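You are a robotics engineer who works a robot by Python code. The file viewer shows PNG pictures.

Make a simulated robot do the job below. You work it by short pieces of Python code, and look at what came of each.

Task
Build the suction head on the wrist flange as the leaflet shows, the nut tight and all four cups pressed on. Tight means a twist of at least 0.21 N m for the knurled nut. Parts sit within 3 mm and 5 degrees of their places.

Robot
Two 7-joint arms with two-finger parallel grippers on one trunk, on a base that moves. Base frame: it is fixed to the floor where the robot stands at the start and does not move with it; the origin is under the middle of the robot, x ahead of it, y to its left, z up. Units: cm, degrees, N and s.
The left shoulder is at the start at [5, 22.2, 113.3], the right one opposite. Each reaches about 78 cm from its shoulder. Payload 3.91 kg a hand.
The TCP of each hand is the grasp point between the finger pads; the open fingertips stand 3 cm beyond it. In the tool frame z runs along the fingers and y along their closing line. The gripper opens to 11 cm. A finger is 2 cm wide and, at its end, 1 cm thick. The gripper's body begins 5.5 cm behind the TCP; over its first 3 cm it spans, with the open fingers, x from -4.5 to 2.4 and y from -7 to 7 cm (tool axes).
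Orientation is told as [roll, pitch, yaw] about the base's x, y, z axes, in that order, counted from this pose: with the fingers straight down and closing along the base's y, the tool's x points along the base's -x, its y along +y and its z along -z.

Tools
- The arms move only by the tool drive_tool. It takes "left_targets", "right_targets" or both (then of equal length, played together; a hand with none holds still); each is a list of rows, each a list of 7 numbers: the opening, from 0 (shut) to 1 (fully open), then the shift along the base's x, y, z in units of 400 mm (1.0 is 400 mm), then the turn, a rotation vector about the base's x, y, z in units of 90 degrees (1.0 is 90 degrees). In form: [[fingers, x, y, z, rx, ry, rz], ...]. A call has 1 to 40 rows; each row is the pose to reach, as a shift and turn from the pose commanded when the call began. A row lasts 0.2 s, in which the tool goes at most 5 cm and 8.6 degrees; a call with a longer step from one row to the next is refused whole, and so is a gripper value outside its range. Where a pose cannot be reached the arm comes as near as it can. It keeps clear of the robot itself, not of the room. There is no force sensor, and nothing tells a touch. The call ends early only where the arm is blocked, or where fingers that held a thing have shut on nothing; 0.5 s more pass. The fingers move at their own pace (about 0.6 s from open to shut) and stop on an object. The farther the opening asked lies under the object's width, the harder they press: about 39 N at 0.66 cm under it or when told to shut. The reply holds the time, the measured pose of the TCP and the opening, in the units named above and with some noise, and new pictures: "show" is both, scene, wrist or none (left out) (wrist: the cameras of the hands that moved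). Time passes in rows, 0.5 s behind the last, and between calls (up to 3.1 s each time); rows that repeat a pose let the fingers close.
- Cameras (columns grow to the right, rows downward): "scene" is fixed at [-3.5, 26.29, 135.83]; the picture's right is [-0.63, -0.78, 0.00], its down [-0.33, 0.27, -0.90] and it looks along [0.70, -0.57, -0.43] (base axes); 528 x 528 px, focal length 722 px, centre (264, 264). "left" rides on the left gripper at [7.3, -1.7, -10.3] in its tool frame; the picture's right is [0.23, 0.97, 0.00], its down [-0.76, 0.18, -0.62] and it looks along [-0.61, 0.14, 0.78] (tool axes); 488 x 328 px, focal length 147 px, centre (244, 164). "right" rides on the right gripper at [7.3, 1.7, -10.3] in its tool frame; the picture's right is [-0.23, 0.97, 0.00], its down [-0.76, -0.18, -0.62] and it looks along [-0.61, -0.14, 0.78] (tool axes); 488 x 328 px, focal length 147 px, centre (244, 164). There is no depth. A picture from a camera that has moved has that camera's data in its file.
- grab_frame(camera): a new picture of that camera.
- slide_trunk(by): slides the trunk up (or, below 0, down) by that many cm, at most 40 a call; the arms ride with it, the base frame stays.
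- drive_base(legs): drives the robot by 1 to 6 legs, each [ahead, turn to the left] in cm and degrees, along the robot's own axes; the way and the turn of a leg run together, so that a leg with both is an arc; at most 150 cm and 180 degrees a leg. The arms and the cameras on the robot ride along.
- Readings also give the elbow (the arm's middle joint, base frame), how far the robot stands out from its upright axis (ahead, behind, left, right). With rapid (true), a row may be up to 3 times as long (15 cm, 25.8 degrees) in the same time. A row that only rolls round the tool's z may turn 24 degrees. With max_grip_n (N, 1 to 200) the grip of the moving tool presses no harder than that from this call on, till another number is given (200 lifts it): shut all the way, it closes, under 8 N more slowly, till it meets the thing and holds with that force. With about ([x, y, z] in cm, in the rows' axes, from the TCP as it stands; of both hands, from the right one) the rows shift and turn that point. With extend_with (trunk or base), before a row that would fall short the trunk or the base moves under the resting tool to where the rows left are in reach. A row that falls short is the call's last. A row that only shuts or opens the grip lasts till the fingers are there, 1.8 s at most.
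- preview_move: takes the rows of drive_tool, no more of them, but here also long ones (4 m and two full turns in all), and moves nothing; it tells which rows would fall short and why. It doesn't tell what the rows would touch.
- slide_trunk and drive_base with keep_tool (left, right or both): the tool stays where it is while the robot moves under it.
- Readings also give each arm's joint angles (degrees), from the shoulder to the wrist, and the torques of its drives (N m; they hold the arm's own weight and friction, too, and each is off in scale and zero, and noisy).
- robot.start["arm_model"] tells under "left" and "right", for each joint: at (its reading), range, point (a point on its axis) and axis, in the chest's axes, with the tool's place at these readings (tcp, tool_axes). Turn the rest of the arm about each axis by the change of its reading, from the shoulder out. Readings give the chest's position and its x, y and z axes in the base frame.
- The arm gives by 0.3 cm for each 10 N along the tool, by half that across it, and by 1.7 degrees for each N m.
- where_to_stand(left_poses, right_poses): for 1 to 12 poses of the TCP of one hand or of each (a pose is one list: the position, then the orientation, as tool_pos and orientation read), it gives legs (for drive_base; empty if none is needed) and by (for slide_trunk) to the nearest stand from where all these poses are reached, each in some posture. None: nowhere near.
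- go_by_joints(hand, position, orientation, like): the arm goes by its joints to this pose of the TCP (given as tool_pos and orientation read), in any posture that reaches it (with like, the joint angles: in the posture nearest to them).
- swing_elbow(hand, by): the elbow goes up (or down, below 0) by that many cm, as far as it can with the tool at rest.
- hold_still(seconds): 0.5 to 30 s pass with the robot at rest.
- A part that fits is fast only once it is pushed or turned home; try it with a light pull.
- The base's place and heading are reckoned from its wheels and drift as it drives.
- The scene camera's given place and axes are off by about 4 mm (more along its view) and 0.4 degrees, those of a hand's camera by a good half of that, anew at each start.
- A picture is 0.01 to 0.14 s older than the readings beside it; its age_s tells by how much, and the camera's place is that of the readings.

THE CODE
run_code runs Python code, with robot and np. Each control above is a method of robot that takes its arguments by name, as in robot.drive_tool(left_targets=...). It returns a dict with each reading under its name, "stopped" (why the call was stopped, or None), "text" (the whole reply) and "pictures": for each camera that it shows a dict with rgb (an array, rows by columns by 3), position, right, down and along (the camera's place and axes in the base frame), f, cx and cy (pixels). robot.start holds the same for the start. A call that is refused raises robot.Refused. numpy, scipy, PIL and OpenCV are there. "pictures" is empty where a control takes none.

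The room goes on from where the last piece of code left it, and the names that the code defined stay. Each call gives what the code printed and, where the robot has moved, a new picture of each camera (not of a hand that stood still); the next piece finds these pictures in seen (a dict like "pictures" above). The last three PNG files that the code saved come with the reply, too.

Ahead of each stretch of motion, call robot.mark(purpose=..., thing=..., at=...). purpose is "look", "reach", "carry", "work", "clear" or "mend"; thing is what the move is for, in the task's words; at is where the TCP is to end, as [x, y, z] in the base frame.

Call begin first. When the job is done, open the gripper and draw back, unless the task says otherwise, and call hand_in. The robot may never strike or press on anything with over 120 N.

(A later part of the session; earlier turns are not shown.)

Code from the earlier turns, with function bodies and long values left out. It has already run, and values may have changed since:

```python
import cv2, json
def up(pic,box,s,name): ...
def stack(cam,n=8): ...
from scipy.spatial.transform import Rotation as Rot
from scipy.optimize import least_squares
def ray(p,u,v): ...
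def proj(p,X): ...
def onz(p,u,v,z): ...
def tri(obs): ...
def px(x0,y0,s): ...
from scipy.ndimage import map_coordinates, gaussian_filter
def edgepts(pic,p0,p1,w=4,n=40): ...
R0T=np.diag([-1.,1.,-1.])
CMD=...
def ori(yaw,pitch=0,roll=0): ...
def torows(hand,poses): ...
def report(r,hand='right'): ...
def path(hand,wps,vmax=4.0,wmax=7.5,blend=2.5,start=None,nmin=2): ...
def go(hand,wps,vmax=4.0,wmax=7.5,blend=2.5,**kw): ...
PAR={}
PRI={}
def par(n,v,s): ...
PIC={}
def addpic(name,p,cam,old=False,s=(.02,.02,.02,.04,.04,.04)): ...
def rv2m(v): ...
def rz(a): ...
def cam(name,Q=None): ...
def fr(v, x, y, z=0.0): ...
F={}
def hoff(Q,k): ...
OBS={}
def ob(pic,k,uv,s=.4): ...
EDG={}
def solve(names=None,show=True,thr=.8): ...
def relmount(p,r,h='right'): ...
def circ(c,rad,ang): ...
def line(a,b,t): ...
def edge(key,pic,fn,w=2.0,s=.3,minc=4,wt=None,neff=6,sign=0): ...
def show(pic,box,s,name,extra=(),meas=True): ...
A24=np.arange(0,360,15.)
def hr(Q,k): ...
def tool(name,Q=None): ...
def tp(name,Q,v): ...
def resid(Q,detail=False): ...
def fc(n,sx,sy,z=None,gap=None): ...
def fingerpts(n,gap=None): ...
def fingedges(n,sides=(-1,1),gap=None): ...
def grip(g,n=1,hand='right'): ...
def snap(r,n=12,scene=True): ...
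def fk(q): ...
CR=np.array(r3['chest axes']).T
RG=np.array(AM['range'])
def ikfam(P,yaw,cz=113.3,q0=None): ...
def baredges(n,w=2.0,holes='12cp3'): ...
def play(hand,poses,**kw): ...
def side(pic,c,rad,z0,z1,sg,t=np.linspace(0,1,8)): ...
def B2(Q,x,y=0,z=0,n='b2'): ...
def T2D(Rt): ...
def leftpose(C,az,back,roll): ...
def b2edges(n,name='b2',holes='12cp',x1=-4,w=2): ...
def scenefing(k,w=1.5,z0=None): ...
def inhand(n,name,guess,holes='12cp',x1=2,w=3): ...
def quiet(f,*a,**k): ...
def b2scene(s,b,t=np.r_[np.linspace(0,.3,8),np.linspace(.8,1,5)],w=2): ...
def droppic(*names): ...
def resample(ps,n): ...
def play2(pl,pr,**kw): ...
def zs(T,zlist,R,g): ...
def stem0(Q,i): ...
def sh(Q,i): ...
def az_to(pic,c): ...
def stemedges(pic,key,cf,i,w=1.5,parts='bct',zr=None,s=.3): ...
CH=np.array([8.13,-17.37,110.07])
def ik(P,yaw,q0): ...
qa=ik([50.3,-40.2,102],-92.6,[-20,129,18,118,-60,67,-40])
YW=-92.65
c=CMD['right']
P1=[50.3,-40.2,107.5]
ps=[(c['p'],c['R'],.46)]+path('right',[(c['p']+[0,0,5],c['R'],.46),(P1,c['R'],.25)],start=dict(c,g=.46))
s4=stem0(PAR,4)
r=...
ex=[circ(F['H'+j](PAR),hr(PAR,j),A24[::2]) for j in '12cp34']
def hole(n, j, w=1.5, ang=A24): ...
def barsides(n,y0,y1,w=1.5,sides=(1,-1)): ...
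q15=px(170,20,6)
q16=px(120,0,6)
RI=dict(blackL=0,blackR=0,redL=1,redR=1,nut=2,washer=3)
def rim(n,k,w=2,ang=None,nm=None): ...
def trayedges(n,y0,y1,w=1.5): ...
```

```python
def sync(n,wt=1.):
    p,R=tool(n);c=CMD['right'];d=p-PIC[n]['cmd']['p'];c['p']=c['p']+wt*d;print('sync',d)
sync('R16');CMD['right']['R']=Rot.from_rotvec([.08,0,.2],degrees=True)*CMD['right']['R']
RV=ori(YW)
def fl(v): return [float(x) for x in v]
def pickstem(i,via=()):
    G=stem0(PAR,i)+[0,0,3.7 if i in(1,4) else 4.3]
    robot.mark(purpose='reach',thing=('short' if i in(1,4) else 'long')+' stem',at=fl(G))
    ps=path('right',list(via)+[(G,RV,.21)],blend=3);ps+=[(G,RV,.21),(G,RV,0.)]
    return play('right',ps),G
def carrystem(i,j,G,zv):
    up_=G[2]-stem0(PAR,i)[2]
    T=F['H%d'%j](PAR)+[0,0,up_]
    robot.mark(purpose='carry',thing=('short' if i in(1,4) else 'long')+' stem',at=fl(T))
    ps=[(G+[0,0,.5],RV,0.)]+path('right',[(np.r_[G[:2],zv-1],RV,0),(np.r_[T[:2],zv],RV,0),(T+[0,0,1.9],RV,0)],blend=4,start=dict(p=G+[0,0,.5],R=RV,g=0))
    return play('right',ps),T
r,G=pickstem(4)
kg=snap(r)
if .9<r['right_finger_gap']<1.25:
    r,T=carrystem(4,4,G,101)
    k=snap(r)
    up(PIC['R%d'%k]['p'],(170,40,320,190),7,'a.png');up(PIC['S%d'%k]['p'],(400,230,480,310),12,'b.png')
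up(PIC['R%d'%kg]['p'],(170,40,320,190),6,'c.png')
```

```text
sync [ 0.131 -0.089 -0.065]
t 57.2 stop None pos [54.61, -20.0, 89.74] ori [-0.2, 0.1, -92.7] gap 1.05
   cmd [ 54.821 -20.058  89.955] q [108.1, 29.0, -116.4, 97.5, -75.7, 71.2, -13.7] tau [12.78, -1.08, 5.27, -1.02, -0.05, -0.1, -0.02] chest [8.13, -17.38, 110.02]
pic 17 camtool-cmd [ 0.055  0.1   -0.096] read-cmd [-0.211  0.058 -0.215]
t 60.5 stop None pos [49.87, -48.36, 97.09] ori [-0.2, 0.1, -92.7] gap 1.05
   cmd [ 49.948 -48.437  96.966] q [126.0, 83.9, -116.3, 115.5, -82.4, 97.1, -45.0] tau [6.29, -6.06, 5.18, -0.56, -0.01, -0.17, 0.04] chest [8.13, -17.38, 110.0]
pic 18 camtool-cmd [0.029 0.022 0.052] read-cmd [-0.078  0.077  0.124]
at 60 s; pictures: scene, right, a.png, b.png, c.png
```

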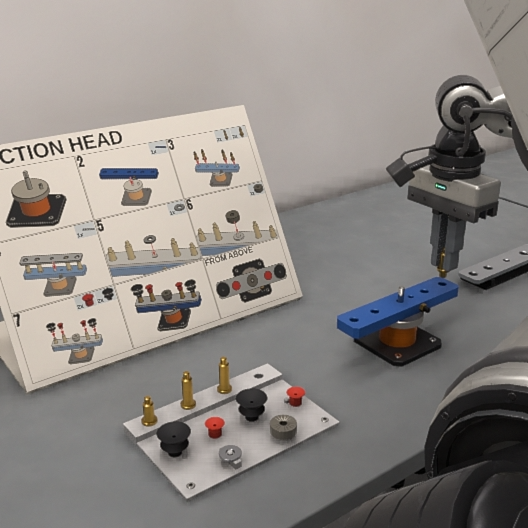

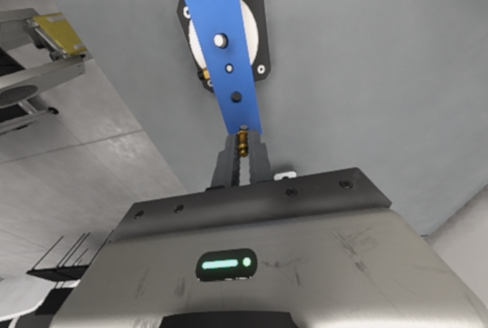

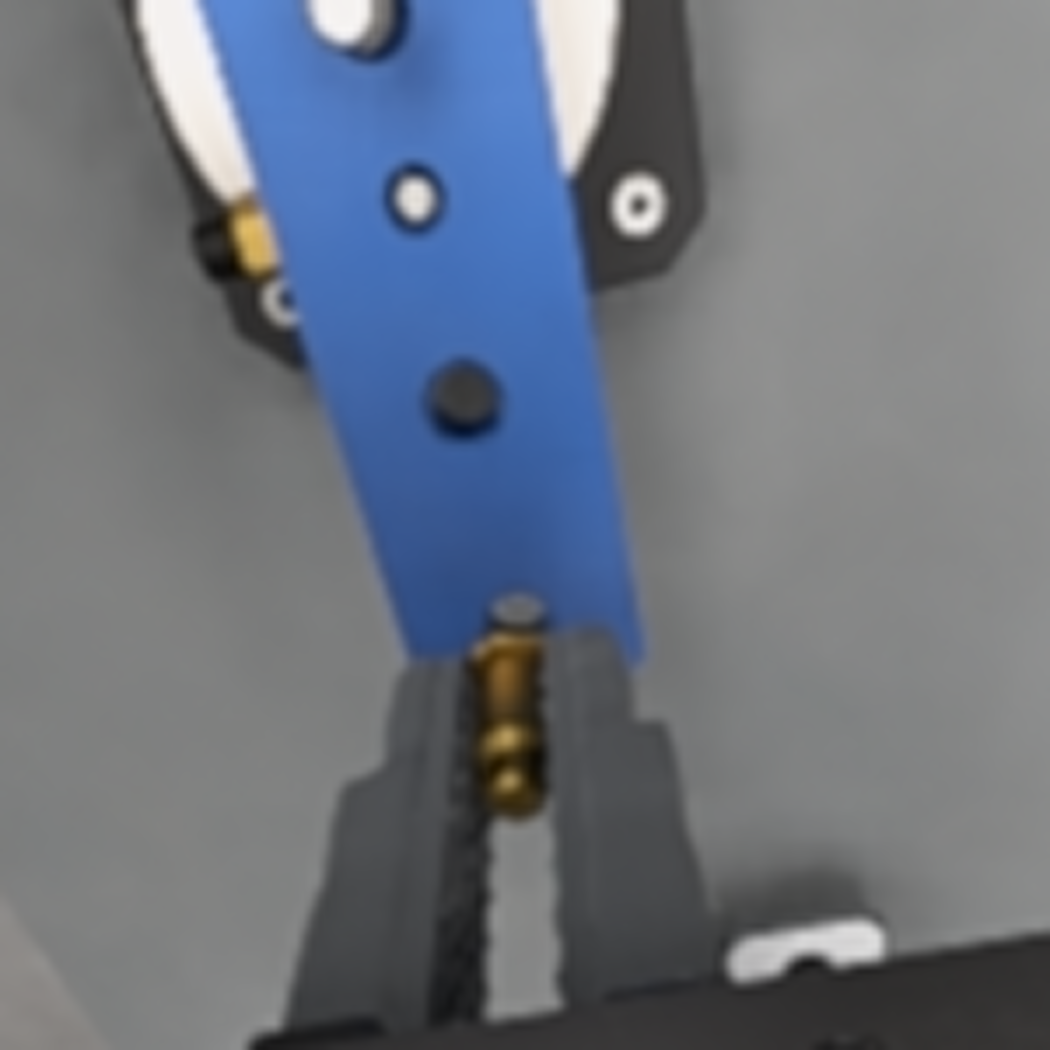

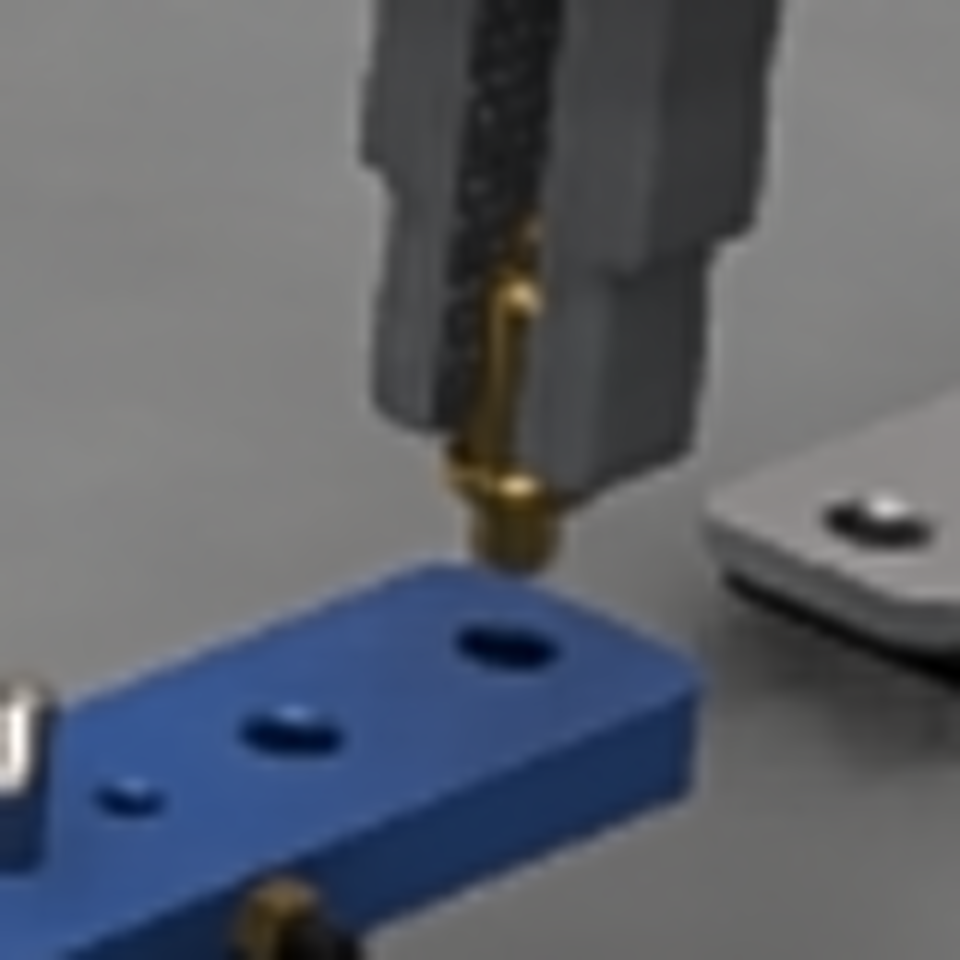

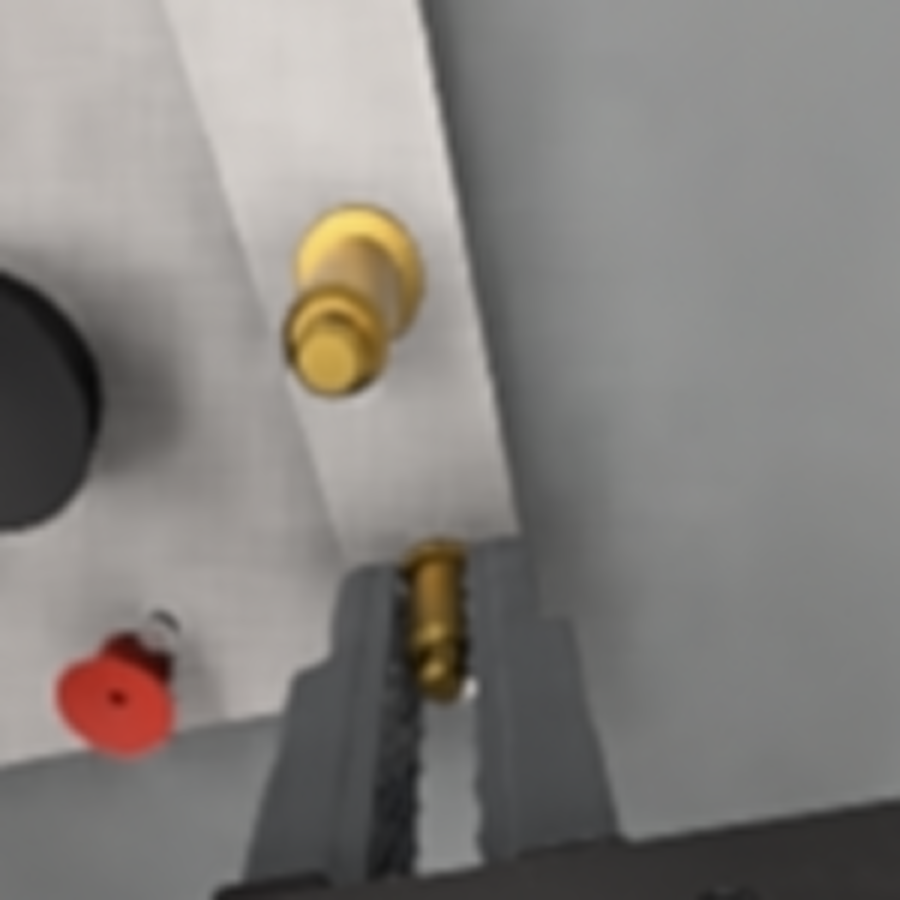

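```python
def blob(n,k,rad=1.6,sign=-1,s=.2):
    C=cam(n);uv=proj(C,F[k](PAR));g=C['rgb'].mean(2)
    if not(6<uv[0]<g.shape[1]-6 and 6<uv[1]<g.shape[0]-6): return
    L=sign*(gaussian_filter(g,rad*.6)-gaussian_filter(g,rad*1.2))
    a=np.arange(-2,2.01,.05);U,V=np.meshgrid(uv[0]+a,uv[1]+a);val=map_coordinates(L,[V-.5,U-.5],order=3)
    j=np.unravel_index(val.argmax(),val.shape)
    if 0<min(j) and max(j)<len(a)-1: ob(n,k,(U[j],V[j]),s)
par('spig',[.5,.8],[.05,.2])
def heldstem(k,i,nm):
    n='R%d'%k;s='S%d'%k
    par(nm,[0,0,3.7 if i in(1,4) else 4.3],[.1,.02,.15])
    cf=lambda Q:tp(n,Q,Q[nm])
    for w in (2,1.2):
        for sg in (1,-1): edge(nm+'sp%d'%sg,s,lambda Q,sg=sg:side(s,cf(Q),Q['spig'][0],cf(Q)[2]-.3,cf(Q)[2]-.65,sg,np.linspace(0,1,5)),w=w,wt=[1,0,-1],neff=3,s=.2,minc=3)
        stemedges(n,nm,cf,i,w,'t');stemedges(n,nm,lambda Q:cf(Q)+[0,0,.05],i,w,'')
        a=az_to(n,cf(PAR))
        edge(nm+'c',n,lambda Q:circ(cf(Q)+[0,0,.05],.8,a+np.arange(-30,31,10.)),w=w,wt=[1,0,-1],neff=2,s=.3)
        quiet(solve,[nm,'n_'+n,'spig'])
    return cf
n='R18'
hole(n,'3');hole(n,'p');barsides(n,1,-8,2,(1,));barsides(n,-4,-8,2,(-1,));blob(n,'fs4')
quiet(solve,['n_'+n])
cf=heldstem(18,4,'h4')
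stemedges('R17','st3',lambda Q:stem0(Q,3)+[0,0,.1],3,2,'c');trayedges('R17',0,-7,2);rim('R17','redR',2)
stemedges('R17','st4',lambda Q:stem0(Q,4),4,2,'t')
solve(show=['h4','n_R18','n_R17','spig','bs','c_right'],thr=.8)
print('stem-hole',cf(PAR)-F['H4'](PAR),'at grasp',tool('R17')[1].T@(stem0(PAR,4)-tool('R17')[0]))
for n in ('R17','R18'): print(n,tool(n)[0]-PIC[n]['cmd']['p'],(T2D(tool(n)[1])*PIC[n]['cmd']['R'].inv()).as_rotvec(degrees=True))
show('S18',(420,250,465,295),20,'b.png',[line(cf(PAR),cf(PAR)-[0,0,2.2],np.linspace(0,1,8)),circ(F['H4'](PAR),.57,A24)]);show('R18',(190,20,290,170),7,'a.png')
```

```text
c_right [-0.002  0.09  -0.003  0.268  0.04  -0.038 -0.301] +- [0.027 0.038 0.05  0.066 0.06  0.052 0.173]
bs [ 50.341 -40.257  91.329  -2.774] +- [0.026 0.028 0.052 0.096]
n_R17 [-0.024 -0.083 -0.052 -0.014  0.017 -0.032] +- [0.034 0.034 0.036 0.074 0.077 0.071]
n_R18 [-0.005  0.013  0.094  0.016  0.055 -0.002] +- [0.03  0.032 0.04  0.07  0.07  0.072]
spig [0.455 0.8  ] +- [0.012 0.2  ]
h4 [0.063 0.001 3.586] +- [0.03  0.014 0.068]
rms 0.26968004103040116 big {('S16', 'f2'): np.float64(0.93), ('S16', 'f3'): np.float64(0.83)}
stem-hole [0.006 0.089 2.197] at grasp [ 0.024 -0.031  3.586]
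R17 [ 0.02   0.016 -0.146] [ 0.096  0.034 -0.075]
R18 [0.009 0.038 0.145] [ 0.078  0.156 -0.082]
at 60 s; pictures: b.png, a.png
```

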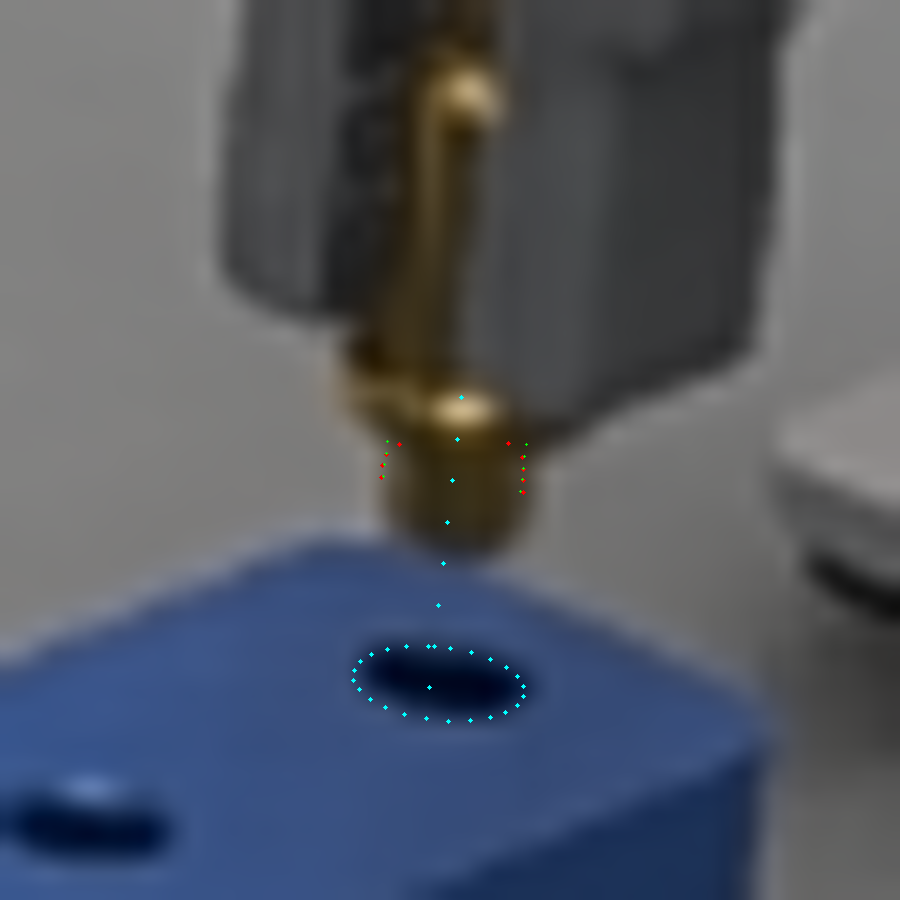

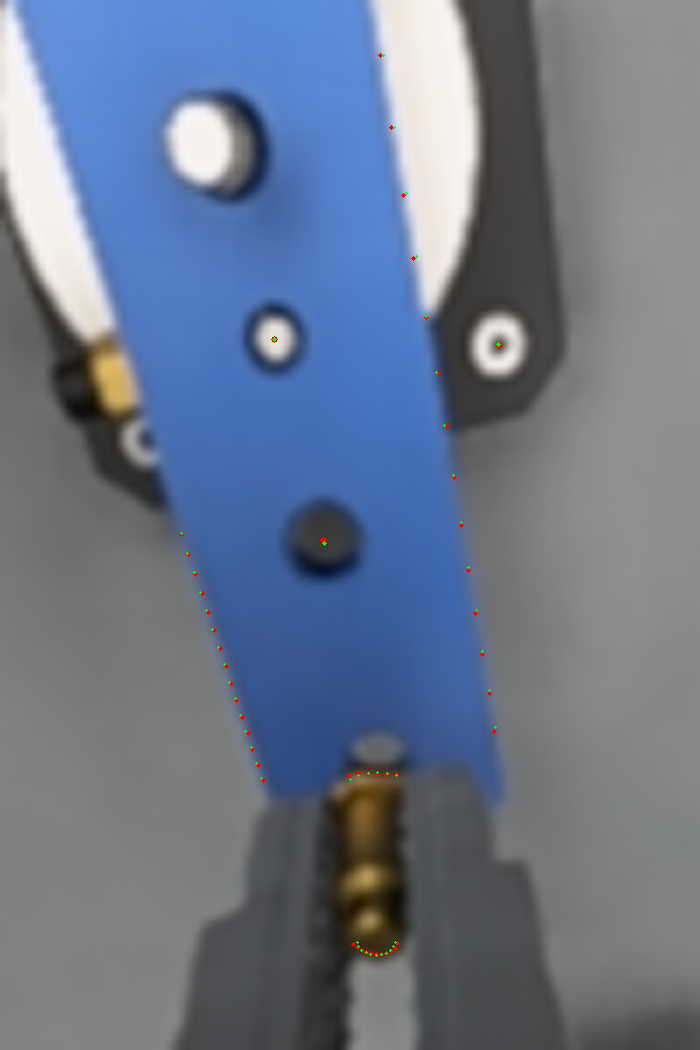

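```python
def lower(d,gap=0.,g=0.,steps=(.15,.4,.6,.76,.9,1),**kw):
    c=CMD['right'];T=c['p']-d+[0,0,gap];z0=c['p'][2]
    return play('right',zs(T,[z0+(T[2]-z0)*s for s in steps],c['R'],g),**kw)
d=cf(PAR)-F['H4'](PAR)
r=lower(d,.05)
k=snap(r,8)
def stemmodel(c,i,pic): 
    return np.concatenate([circ(c,.8,A24[::2]),circ(c+[0,0,sh(PAR,i)+PAR['sdim'][6]-.1],.25,A24[::4])]+[side(pic,c,.52,c[2]+.3,c[2]+sh(PAR,i),sg) for sg in (1,-1)])
show('S%d'%k,(400,240,470,310),14,'b.png',[stemmodel(F['H4'](PAR),4,'S')])
```

```text
t 62.2 stop None pos [49.97, -48.52, 94.9] ori [-0.2, 0.2, -92.7] gap 1.05
   cmd [ 49.942 -48.526  94.819] q [123.3, 84.6, -117.4, 116.0, -84.6, 93.9, -45.4] tau [5.64, -4.82, 4.51, -0.39, -0.22, -0.17, -0.07] chest [8.12, -17.37, 110.01]
pic 19 camtool-cmd [-0.038  0.008  0.148] read-cmd [0.028 0.006 0.081]
at 62 s; pictures: scene, right, b.png
```

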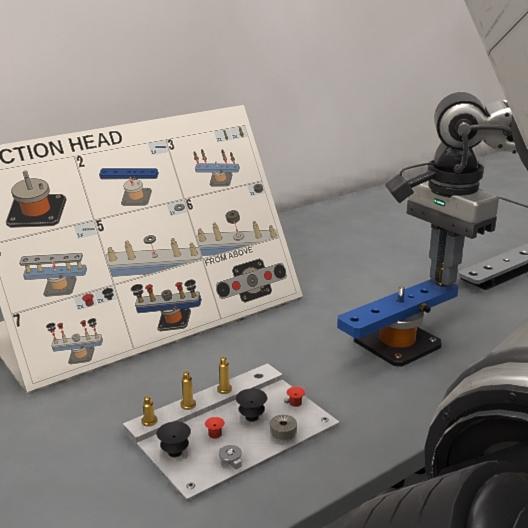

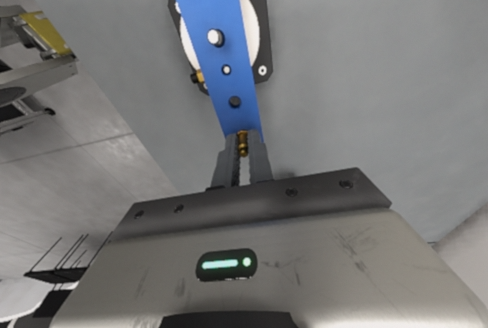

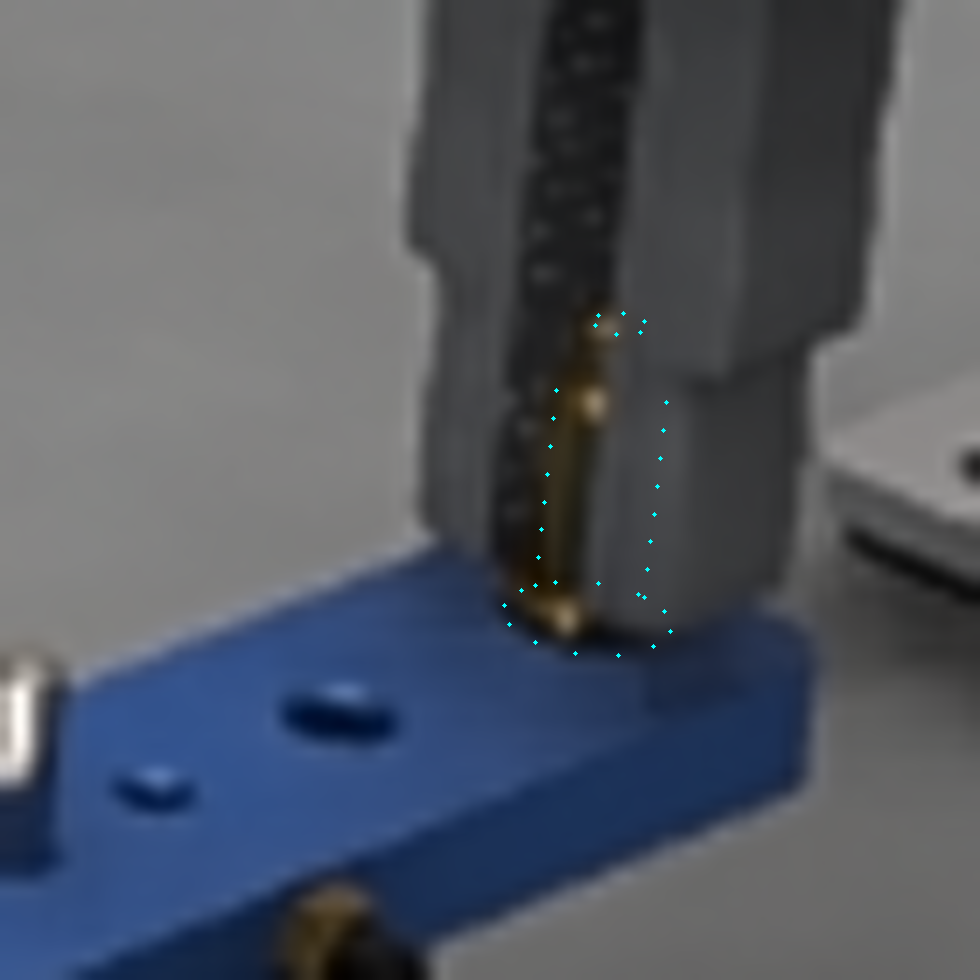

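```python
def release(thing,g,dz,R=None):
    c=CMD['right'];P=c['p']+[0,0,dz];R=c['R'] if R is None else R
    robot.mark(purpose='clear',thing=thing,at=fl(P))
    return play('right',[(c['p'],c['R'],g)]+path('right',[(P,R,g)],start=dict(c,g=g)))
def nextstem(i,j):
    s=stem0(PAR,i);c=CMD['right']
    r,G=pickstem(i,[(np.r_[c['p'][0]+.3,c['p'][1]+5,101.5],RV,.21),(np.r_[s[:2],99.],RV,.21)])
    kg=snap(r)
    assert .9<r['right_finger_gap']<1.25
    r,T=carrystem(i,j,G,101.5)
    k=snap(r)
    return kg,k
r=release('short stem',.21,4.2)
kg,k=nextstem(3,3)
show('S%d'%kg,(380,240,470,330),10,'c.png',[stemmodel(F['H4'](PAR),4,'S')])
def stemfit(kg,k,i,j,holes,screws,ys):
    n='R%d'%k
    for h in holes: hole(n,h,2)
    barsides(n,*ys,2)
    for s in screws: blob(n,s)
    quiet(solve,['n_'+n])
    cf=heldstem(k,i,'h%d'%i)
    solve(show=['h%d'%i,'n_'+n,'spig','bs'],thr=.95)
    d=cf(PAR)-F['H%d'%j](PAR);print('stem-hole',d,'tool-cmd',tool(n)[0]-PIC[n]['cmd']['p'])
    u,v=proj(cam('S'),cf(PAR))
    show('S%d'%k,(u-24,v-24,u+24,v+24),18,'b.png',[line(cf(PAR),cf(PAR)-[0,0,d[2]],np.linspace(0,1,8)),circ(F['H%d'%j](PAR),.57,A24)]);show(n,(180,0,300,175),6,'a.png')
    return d
d=stemfit(kg,k,3,3,'p',['fs4'],(6,0))
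```

```text
t 63.6 stop None pos [49.87, -48.38, 99.16] ori [-0.2, 0.2, -92.7] gap 2.33
   cmd [ 49.942 -48.526  99.019] q [126.2, 83.2, -112.7, 114.4, -80.5, 100.3, -44.9] tau [6.54, -6.15, 5.16, -0.38, -0.01, -0.07, -0.01] chest [8.13, -17.37, 110.0]
t 67.1 stop None pos [54.92, -14.89, 90.51] ori [-0.2, 0.0, -92.8] gap 1.06
   cmd [ 55.045 -15.02   90.523] q [106.8, 19.8, -113.9, 89.9, -73.3, 72.7, -12.0] tau [13.47, -0.25, 5.19, -1.21, -0.04, -0.09, -0.02] chest [8.13, -17.38, 110.02]
pic 20 camtool-cmd [0.026 0.11  0.096] read-cmd [-0.125  0.13  -0.013]
t 70.5 stop None pos [49.97, -44.72, 97.59] ori [-0.2, 0.0, -92.7] gap 1.06
   cmd [ 50.118 -44.858  97.529] q [125.4, 78.2, -116.1, 117.3, -79.8, 94.7, -38.2] tau [7.83, -5.01, 5.22, -0.51, 0.02, -0.07, 0.0] chest [8.11, -17.29, 110.17]
pic 21 camtool-cmd [-0.035  0.161  0.113] read-cmd [-0.148  0.138  0.061]
bs [ 50.34  -40.249  91.349  -2.726] +- [0.026 0.028 0.05  0.092]
spig [0.464 0.8  ] +- [0.008 0.2  ]
n_R21 [-0.029 -0.054 -0.004 -0.07   0.053 -0.038] +- [0.029 0.032 0.039 0.072 0.073 0.074]
h3 [-0.158 -0.011  4.434] +- [0.032 0.015 0.066]
rms 0.2705608371247157 big {}
stem-hole [-0.111 -0.069  1.865] tool-cmd [-0.079  0.095  0.118]
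at 70 s; pictures: scene, right, c.png, b.png, a.png
```

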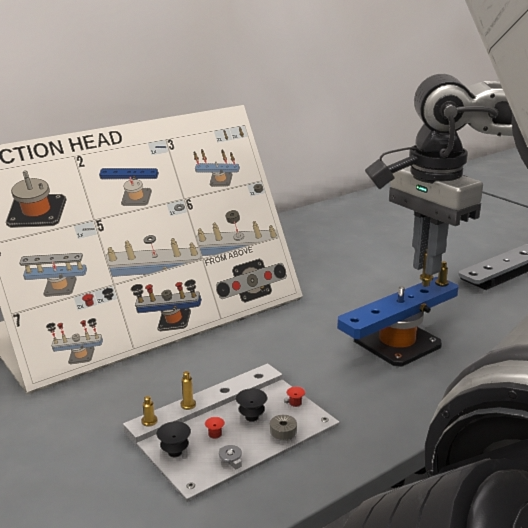

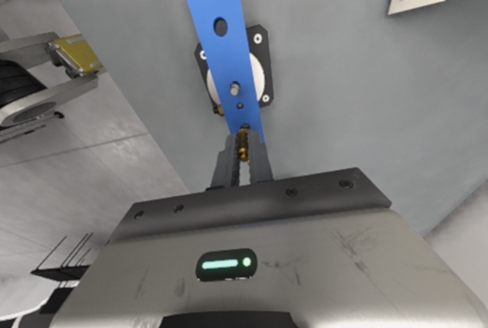

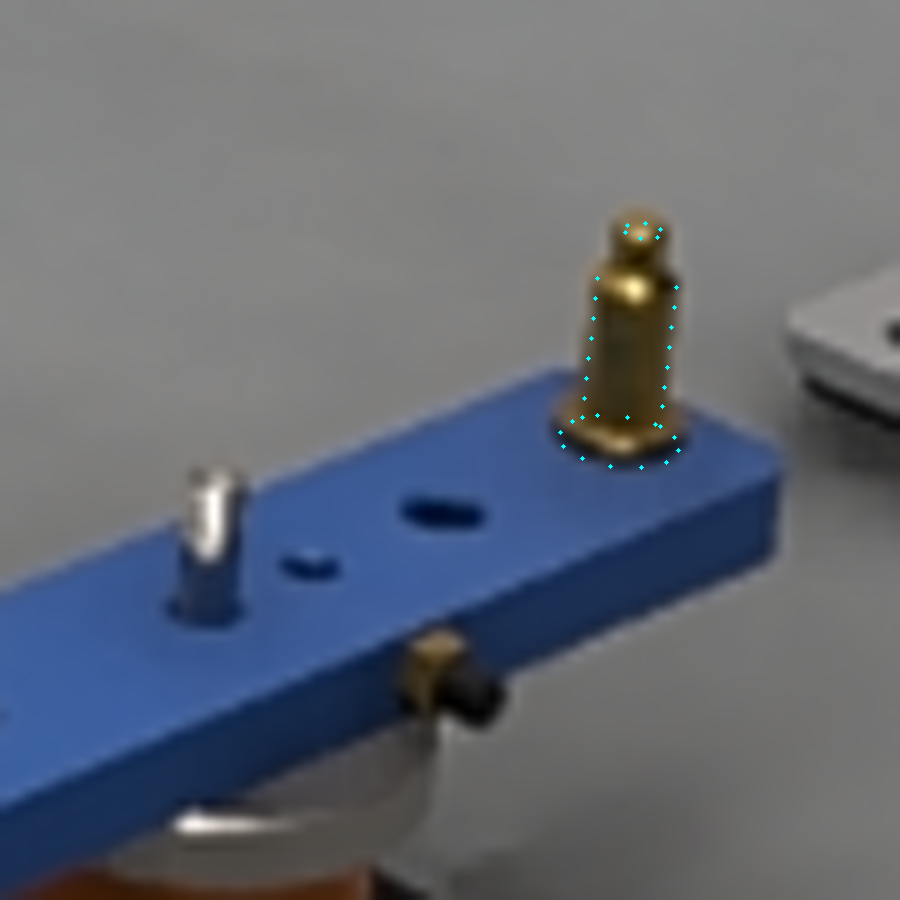

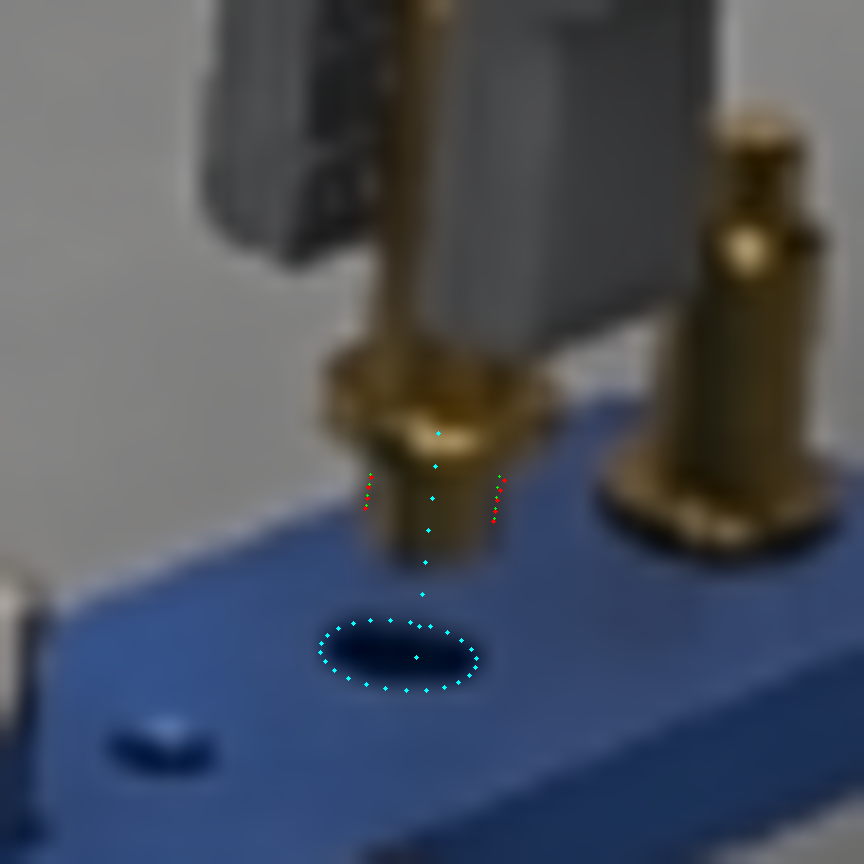

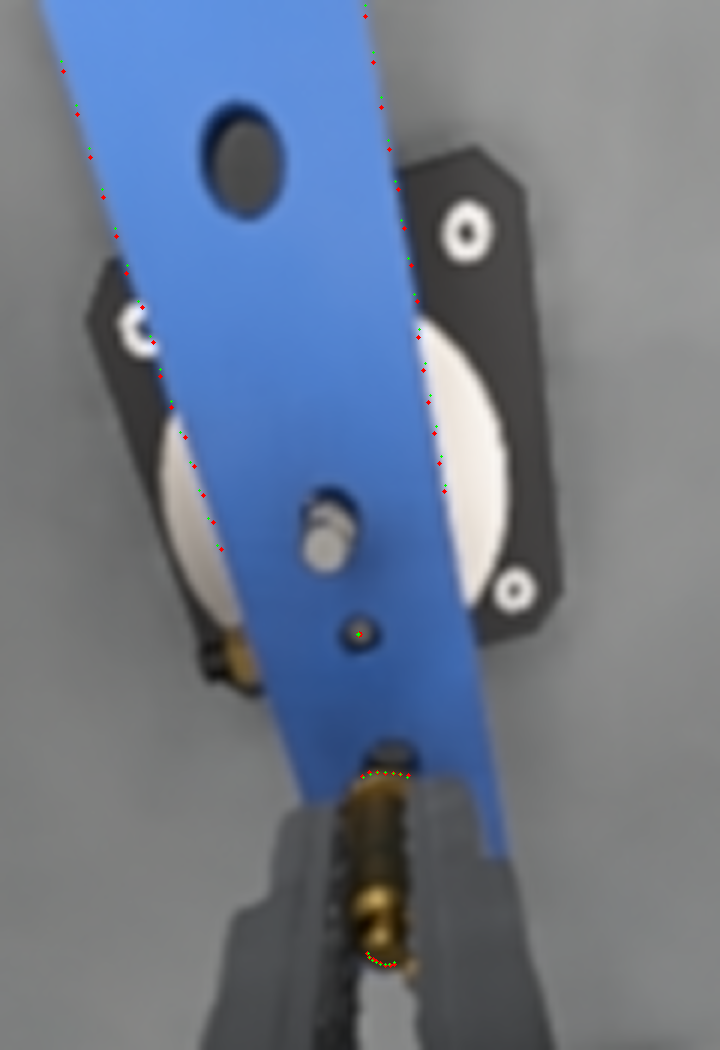

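```python
hole('R21','2',2);blob('R21','fs1');blob('R21','fs4',1.2)
d=stemfit(kg,k,3,3,'p2',['fs1'],(6,0))
par('p4',F['H4'](PAR),[.03,.03,.3])
for w in (2,1.5):
    stemedges('S20','p4',lambda Q:Q['p4'],4,w,'bt');solve(['p4'],show=False,thr=2)
print(PAR['p4']-F['H4'](PAR))
show('S20',(425,252,460,295),22,'c.png');show('S',(240,345,275,388),22,'a.png')
```

```text
bs [ 50.336 -40.259  91.347  -2.707] +- [0.025 0.027 0.05  0.091]
spig [0.462 0.8  ] +- [0.008 0.2  ]
n_R21 [-0.024 -0.016  0.013 -0.048  0.078 -0.058] +- [0.029 0.03  0.036 0.068 0.068 0.072]
h3 [-0.187 -0.017  4.474] +- [0.029 0.015 0.063]
rms 0.27151703986770986 big {}
stem-hole [-0.12  -0.047  1.84 ] tool-cmd [-0.081  0.137  0.133]
rms 0.27180421390910864 big {}
rms 0.2716182517306734 big {}
[0.028 0.02  0.103]
at 70 s; pictures: b.png, c.png, a.png
```

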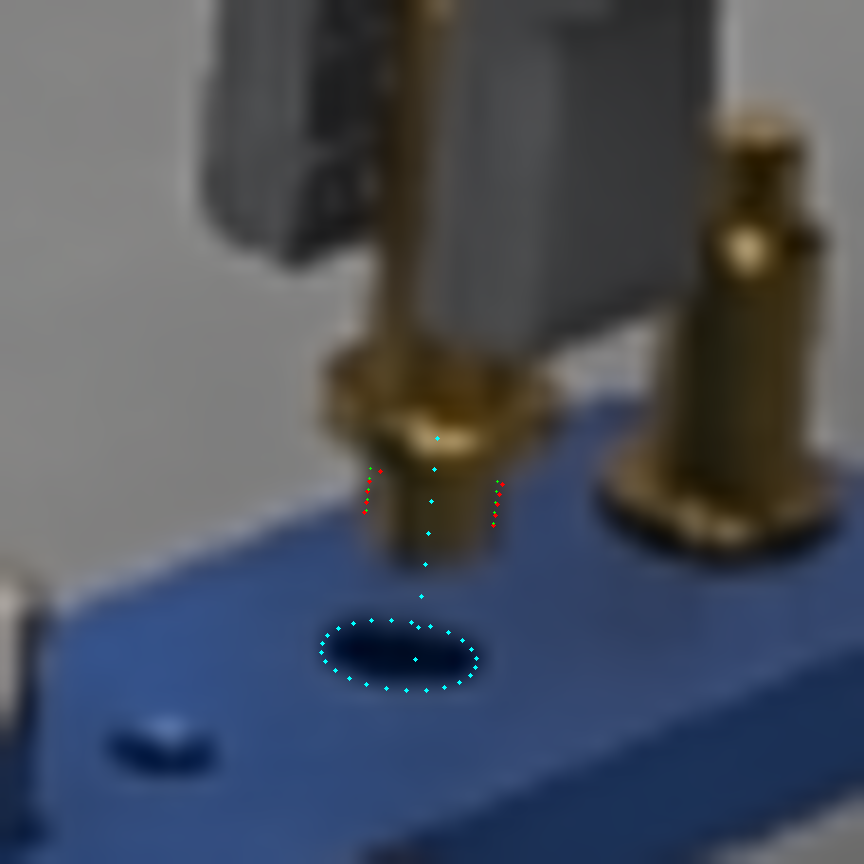

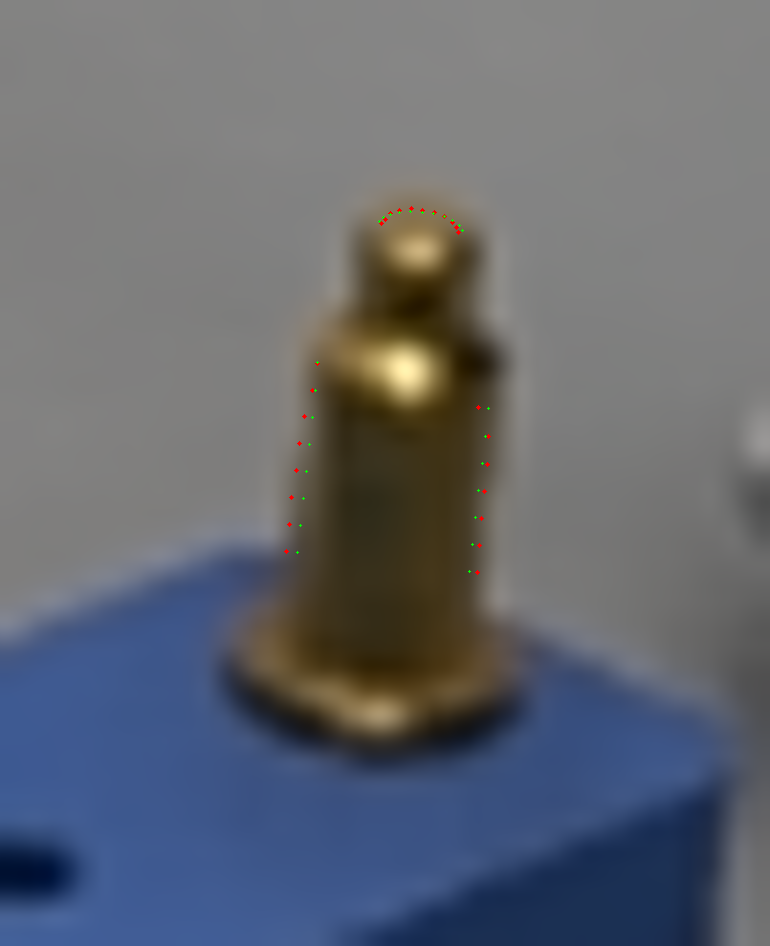

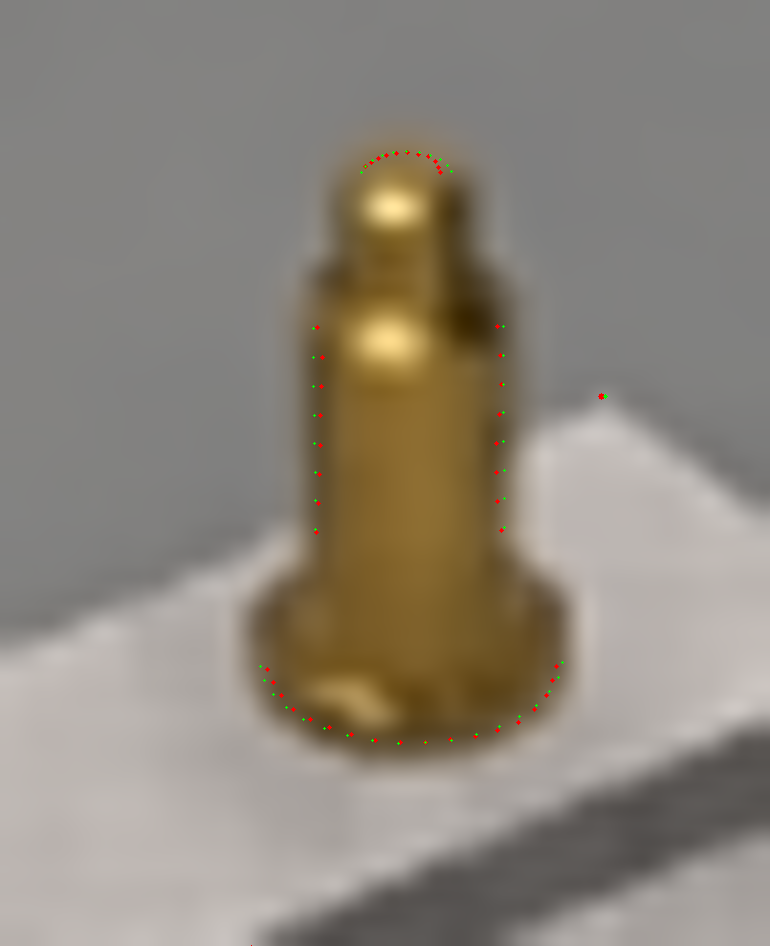

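```python
r=lower(np.array([-.12,-.04,1.92]),.02)
k=snap(r,8)
show('S%d'%k,(390,240,460,310),14,'b.png',[stemmodel(F['H3'](PAR),3,'S')])
```

```text
t 71.9 stop None pos [50.09, -44.63, 95.76] ori [-0.2, 0.0, -92.7] gap 1.06
   cmd [ 50.238 -44.818  95.629] q [122.9, 78.4, -117.1, 117.6, -81.9, 91.8, -38.4] tau [6.83, -4.34, 5.07, -0.25, -0.16, -0.19, -0.04] chest [8.11, -17.29, 110.17]
pic 22 camtool-cmd [ 0.095 -0.016  0.108] read-cmd [-0.148  0.188  0.131]
at 72 s; pictures: scene, right, b.png
```

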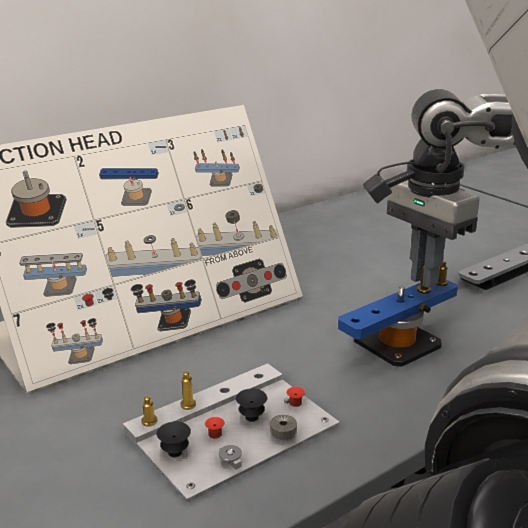

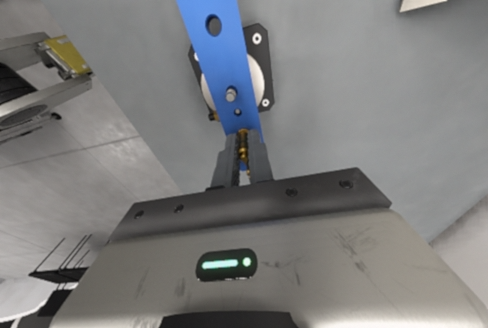

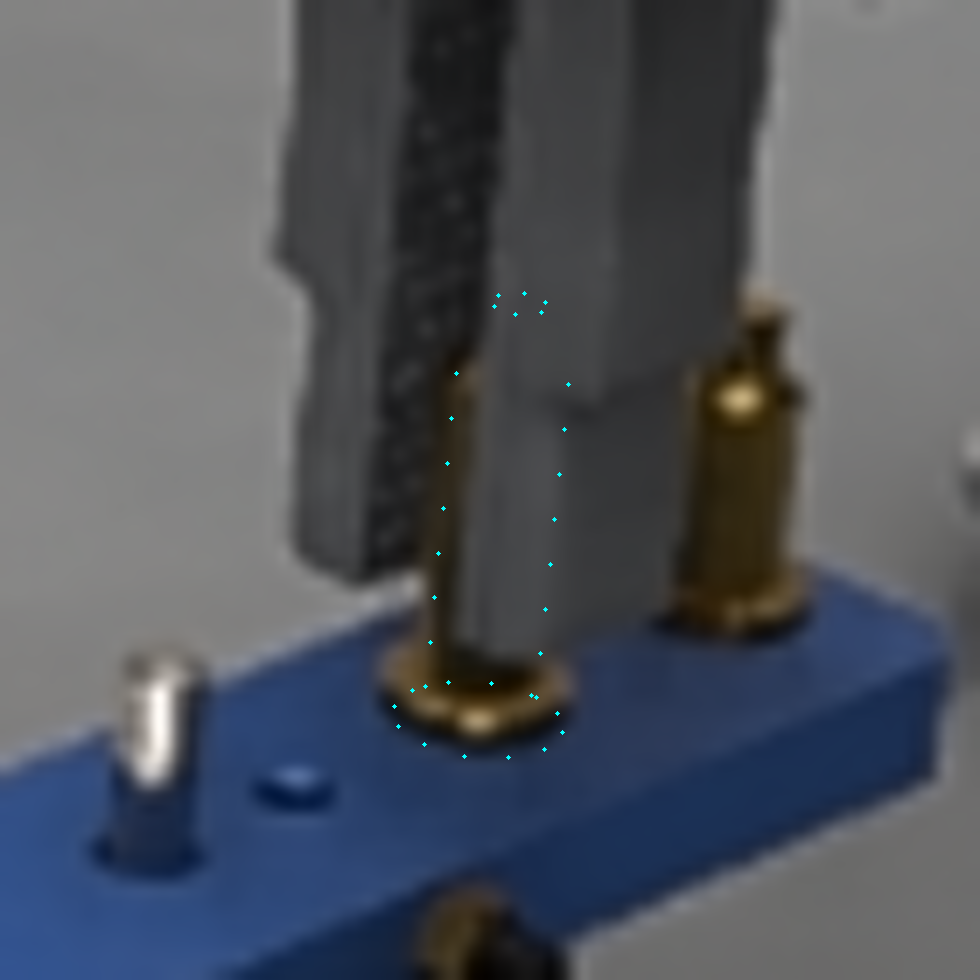

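```python
CMD['right']['p']=CMD['right']['p']+[0,.08,.05]
r=release('long stem',.21,4.4)
def fetch(i):
    s=stem0(PAR,i);c=CMD['right']
    r,G=pickstem(i,[(np.r_[c['p'][0]+.3,c['p'][1]+5,101.5],RV,.21),(np.r_[s[:2],99.],RV,.21)])
    kg=snap(r)
    assert .9<r['right_finger_gap']<1.25
    return kg,G
kg,G=fetch(2)
# freeze old bar observations under their own parameter
def freeze(name,new):
    PAR[new]=PAR[name].copy();PRI[new]=PRI[name]
    Q2=dict(PAR);Q2[name]=PAR[name]+.1
    for key,(pic,fn,uv,nn,s) in list(EDG.items()):
        if np.abs(fn(Q2)-fn(PAR)).max()>1e-9: EDG[key]=(pic,(lambda Q,fn=fn:fn({**Q,name:Q[new]})),uv,nn,s)
    for (pic,k_),v in list(OBS.items()):
        if np.abs(F[k_](Q2)-F[k_](PAR)).max()>1e-9:
            F[k_+new]=(lambda Q,f=F[k_]:f({**Q,name:Q[new]}));OBS[(pic,k_+new)]=OBS.pop((pic,k_))
def barscene(s,holes):
    for w in (2.5,1.3):
        for j in holes: hole(s,j,w)
        barsides(s,8.5,2,w,(1,))
        for z,nm in ((0,'bsn'),(1,'bsb')):
            edge(nm,s,lambda Q,z=z:line(fr(Q['bs'],-Q['bardim'][0],8.5,-z*Q['bardim'][2]),fr(Q['bs'],-Q['bardim'][0],-8.5,-z*Q['bardim'][2]),np.r_[np.linspace(0,.3,6),np.linspace(.75,1,6)]),w=w)
        quiet(solve,['bs'])
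    print('bs',PAR['bs'])
freeze('bs','bs0');PRI['bs']=(PAR['bs0'].copy(),np.array([.04,.04,.01,2]))
barscene('S%d'%kg,'12')
show('S%d'%kg,(330,245,470,350),9,'b.png',[stemmodel(F['H3'](PAR),3,'S'),stemmodel(F['H4'](PAR),4,'S')])
```

```text
t 73.4 stop None pos [50.35, -44.91, 100.02] ori [-0.2, 0.0, -92.7] gap 2.34
   cmd [ 50.238 -44.738 100.079] q [130.8, 76.6, -117.4, 115.3, -76.6, 97.5, -38.8] tau [6.88, -6.18, 5.17, -0.57, -0.03, -0.12, 0.01] chest [8.12, -17.34, 109.97]
t 76.9 stop None pos [55.19, -10.16, 90.39] ori [-0.2, 0.0, -92.8] gap 1.06
   cmd [ 55.281 -10.039  90.541] q [105.7, 10.7, -114.0, 80.8, -70.4, 72.7, -12.3] tau [13.87, 0.14, 4.97, -1.5, -0.06, -0.08, -0.03] chest [8.12, -17.36, 110.08]
pic 23 camtool-cmd [ 0.104 -0.102 -0.1  ] read-cmd [-0.091 -0.121 -0.151]
bs [ 50.319 -40.272  91.347  -1.401]
at 77 s; pictures: scene, right, b.png
```

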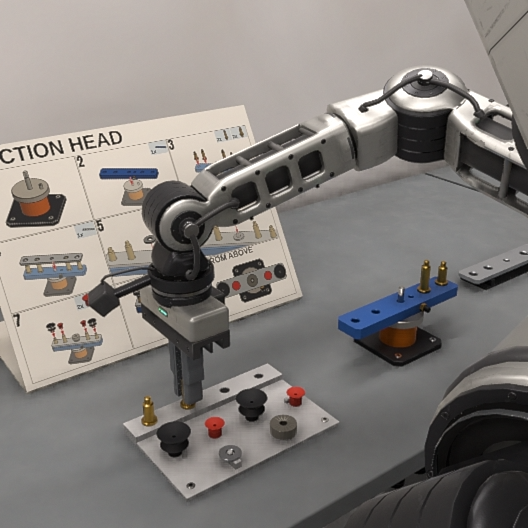

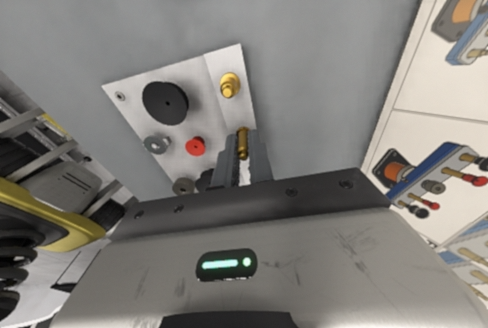

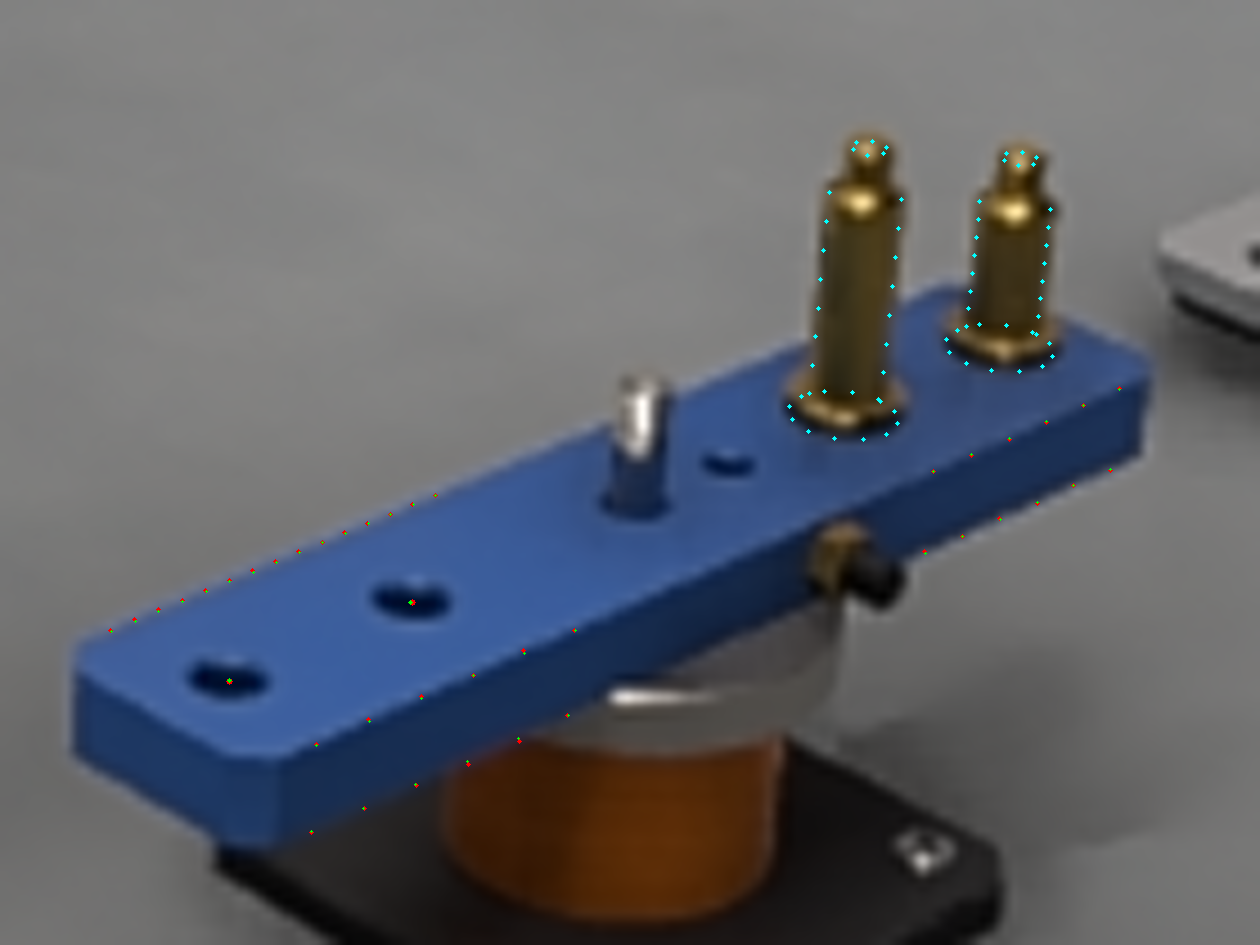

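```python
r,T=carrystem(2,2,G,100.5)
k=snap(r)
n='R%d'%kg
for w in (3,1.3):
    rim(n,'blackL',w);rim(n,'redL',w);stemedges(n,'st1',lambda Q:stem0(Q,1)+[0,0,.1],1,w,'c');trayedges(n,9.5,3.5,w);blob(n,'tscrewL',1.6,s=.4)
    quiet(solve,['n_'+n])
print('at grasp',tool(n)[1].T@(stem0(PAR,2)-tool(n)[0]),tool(n)[0]-PIC[n]['cmd']['p'])
d=stemfit(kg,k,2,2,'1',[],(9,5.5))
```

```text
t 80.1 stop None pos [50.43, -35.6, 97.6] ori [-0.2, 0.0, -92.8] gap 1.06
   cmd [ 50.431 -35.671  97.547] q [123.7, 61.3, -116.7, 117.3, -74.5, 86.1, -24.4] tau [9.58, -4.08, 5.25, -1.16, -0.02, -0.08, -0.01] chest [8.13, -17.44, 109.91]
pic 24 camtool-cmd [0.148 0.09  0.091] read-cmd [-0.001  0.071  0.053]
at grasp [ 0.082 -0.014  4.218] [ 0.015 -0.081 -0.082]
bs [ 50.312 -40.257  91.347  -1.424] +- [0.026 0.028 0.01  0.137]
spig [0.48 0.8 ] +- [0.007 0.2  ]
n_R24 [-0.035 -0.045  0.003 -0.025  0.031 -0.018] +- [0.032 0.032 0.04  0.073 0.072 0.076]
h2 [0.121 0.006 4.171] +- [0.031 0.014 0.059]
rms 0.2698153843165119 big {}
stem-hole [0.103 0.14  2.128] tool-cmd [0.099 0.037 0.099]
at 80 s; pictures: scene, right, b.png, a.png
```

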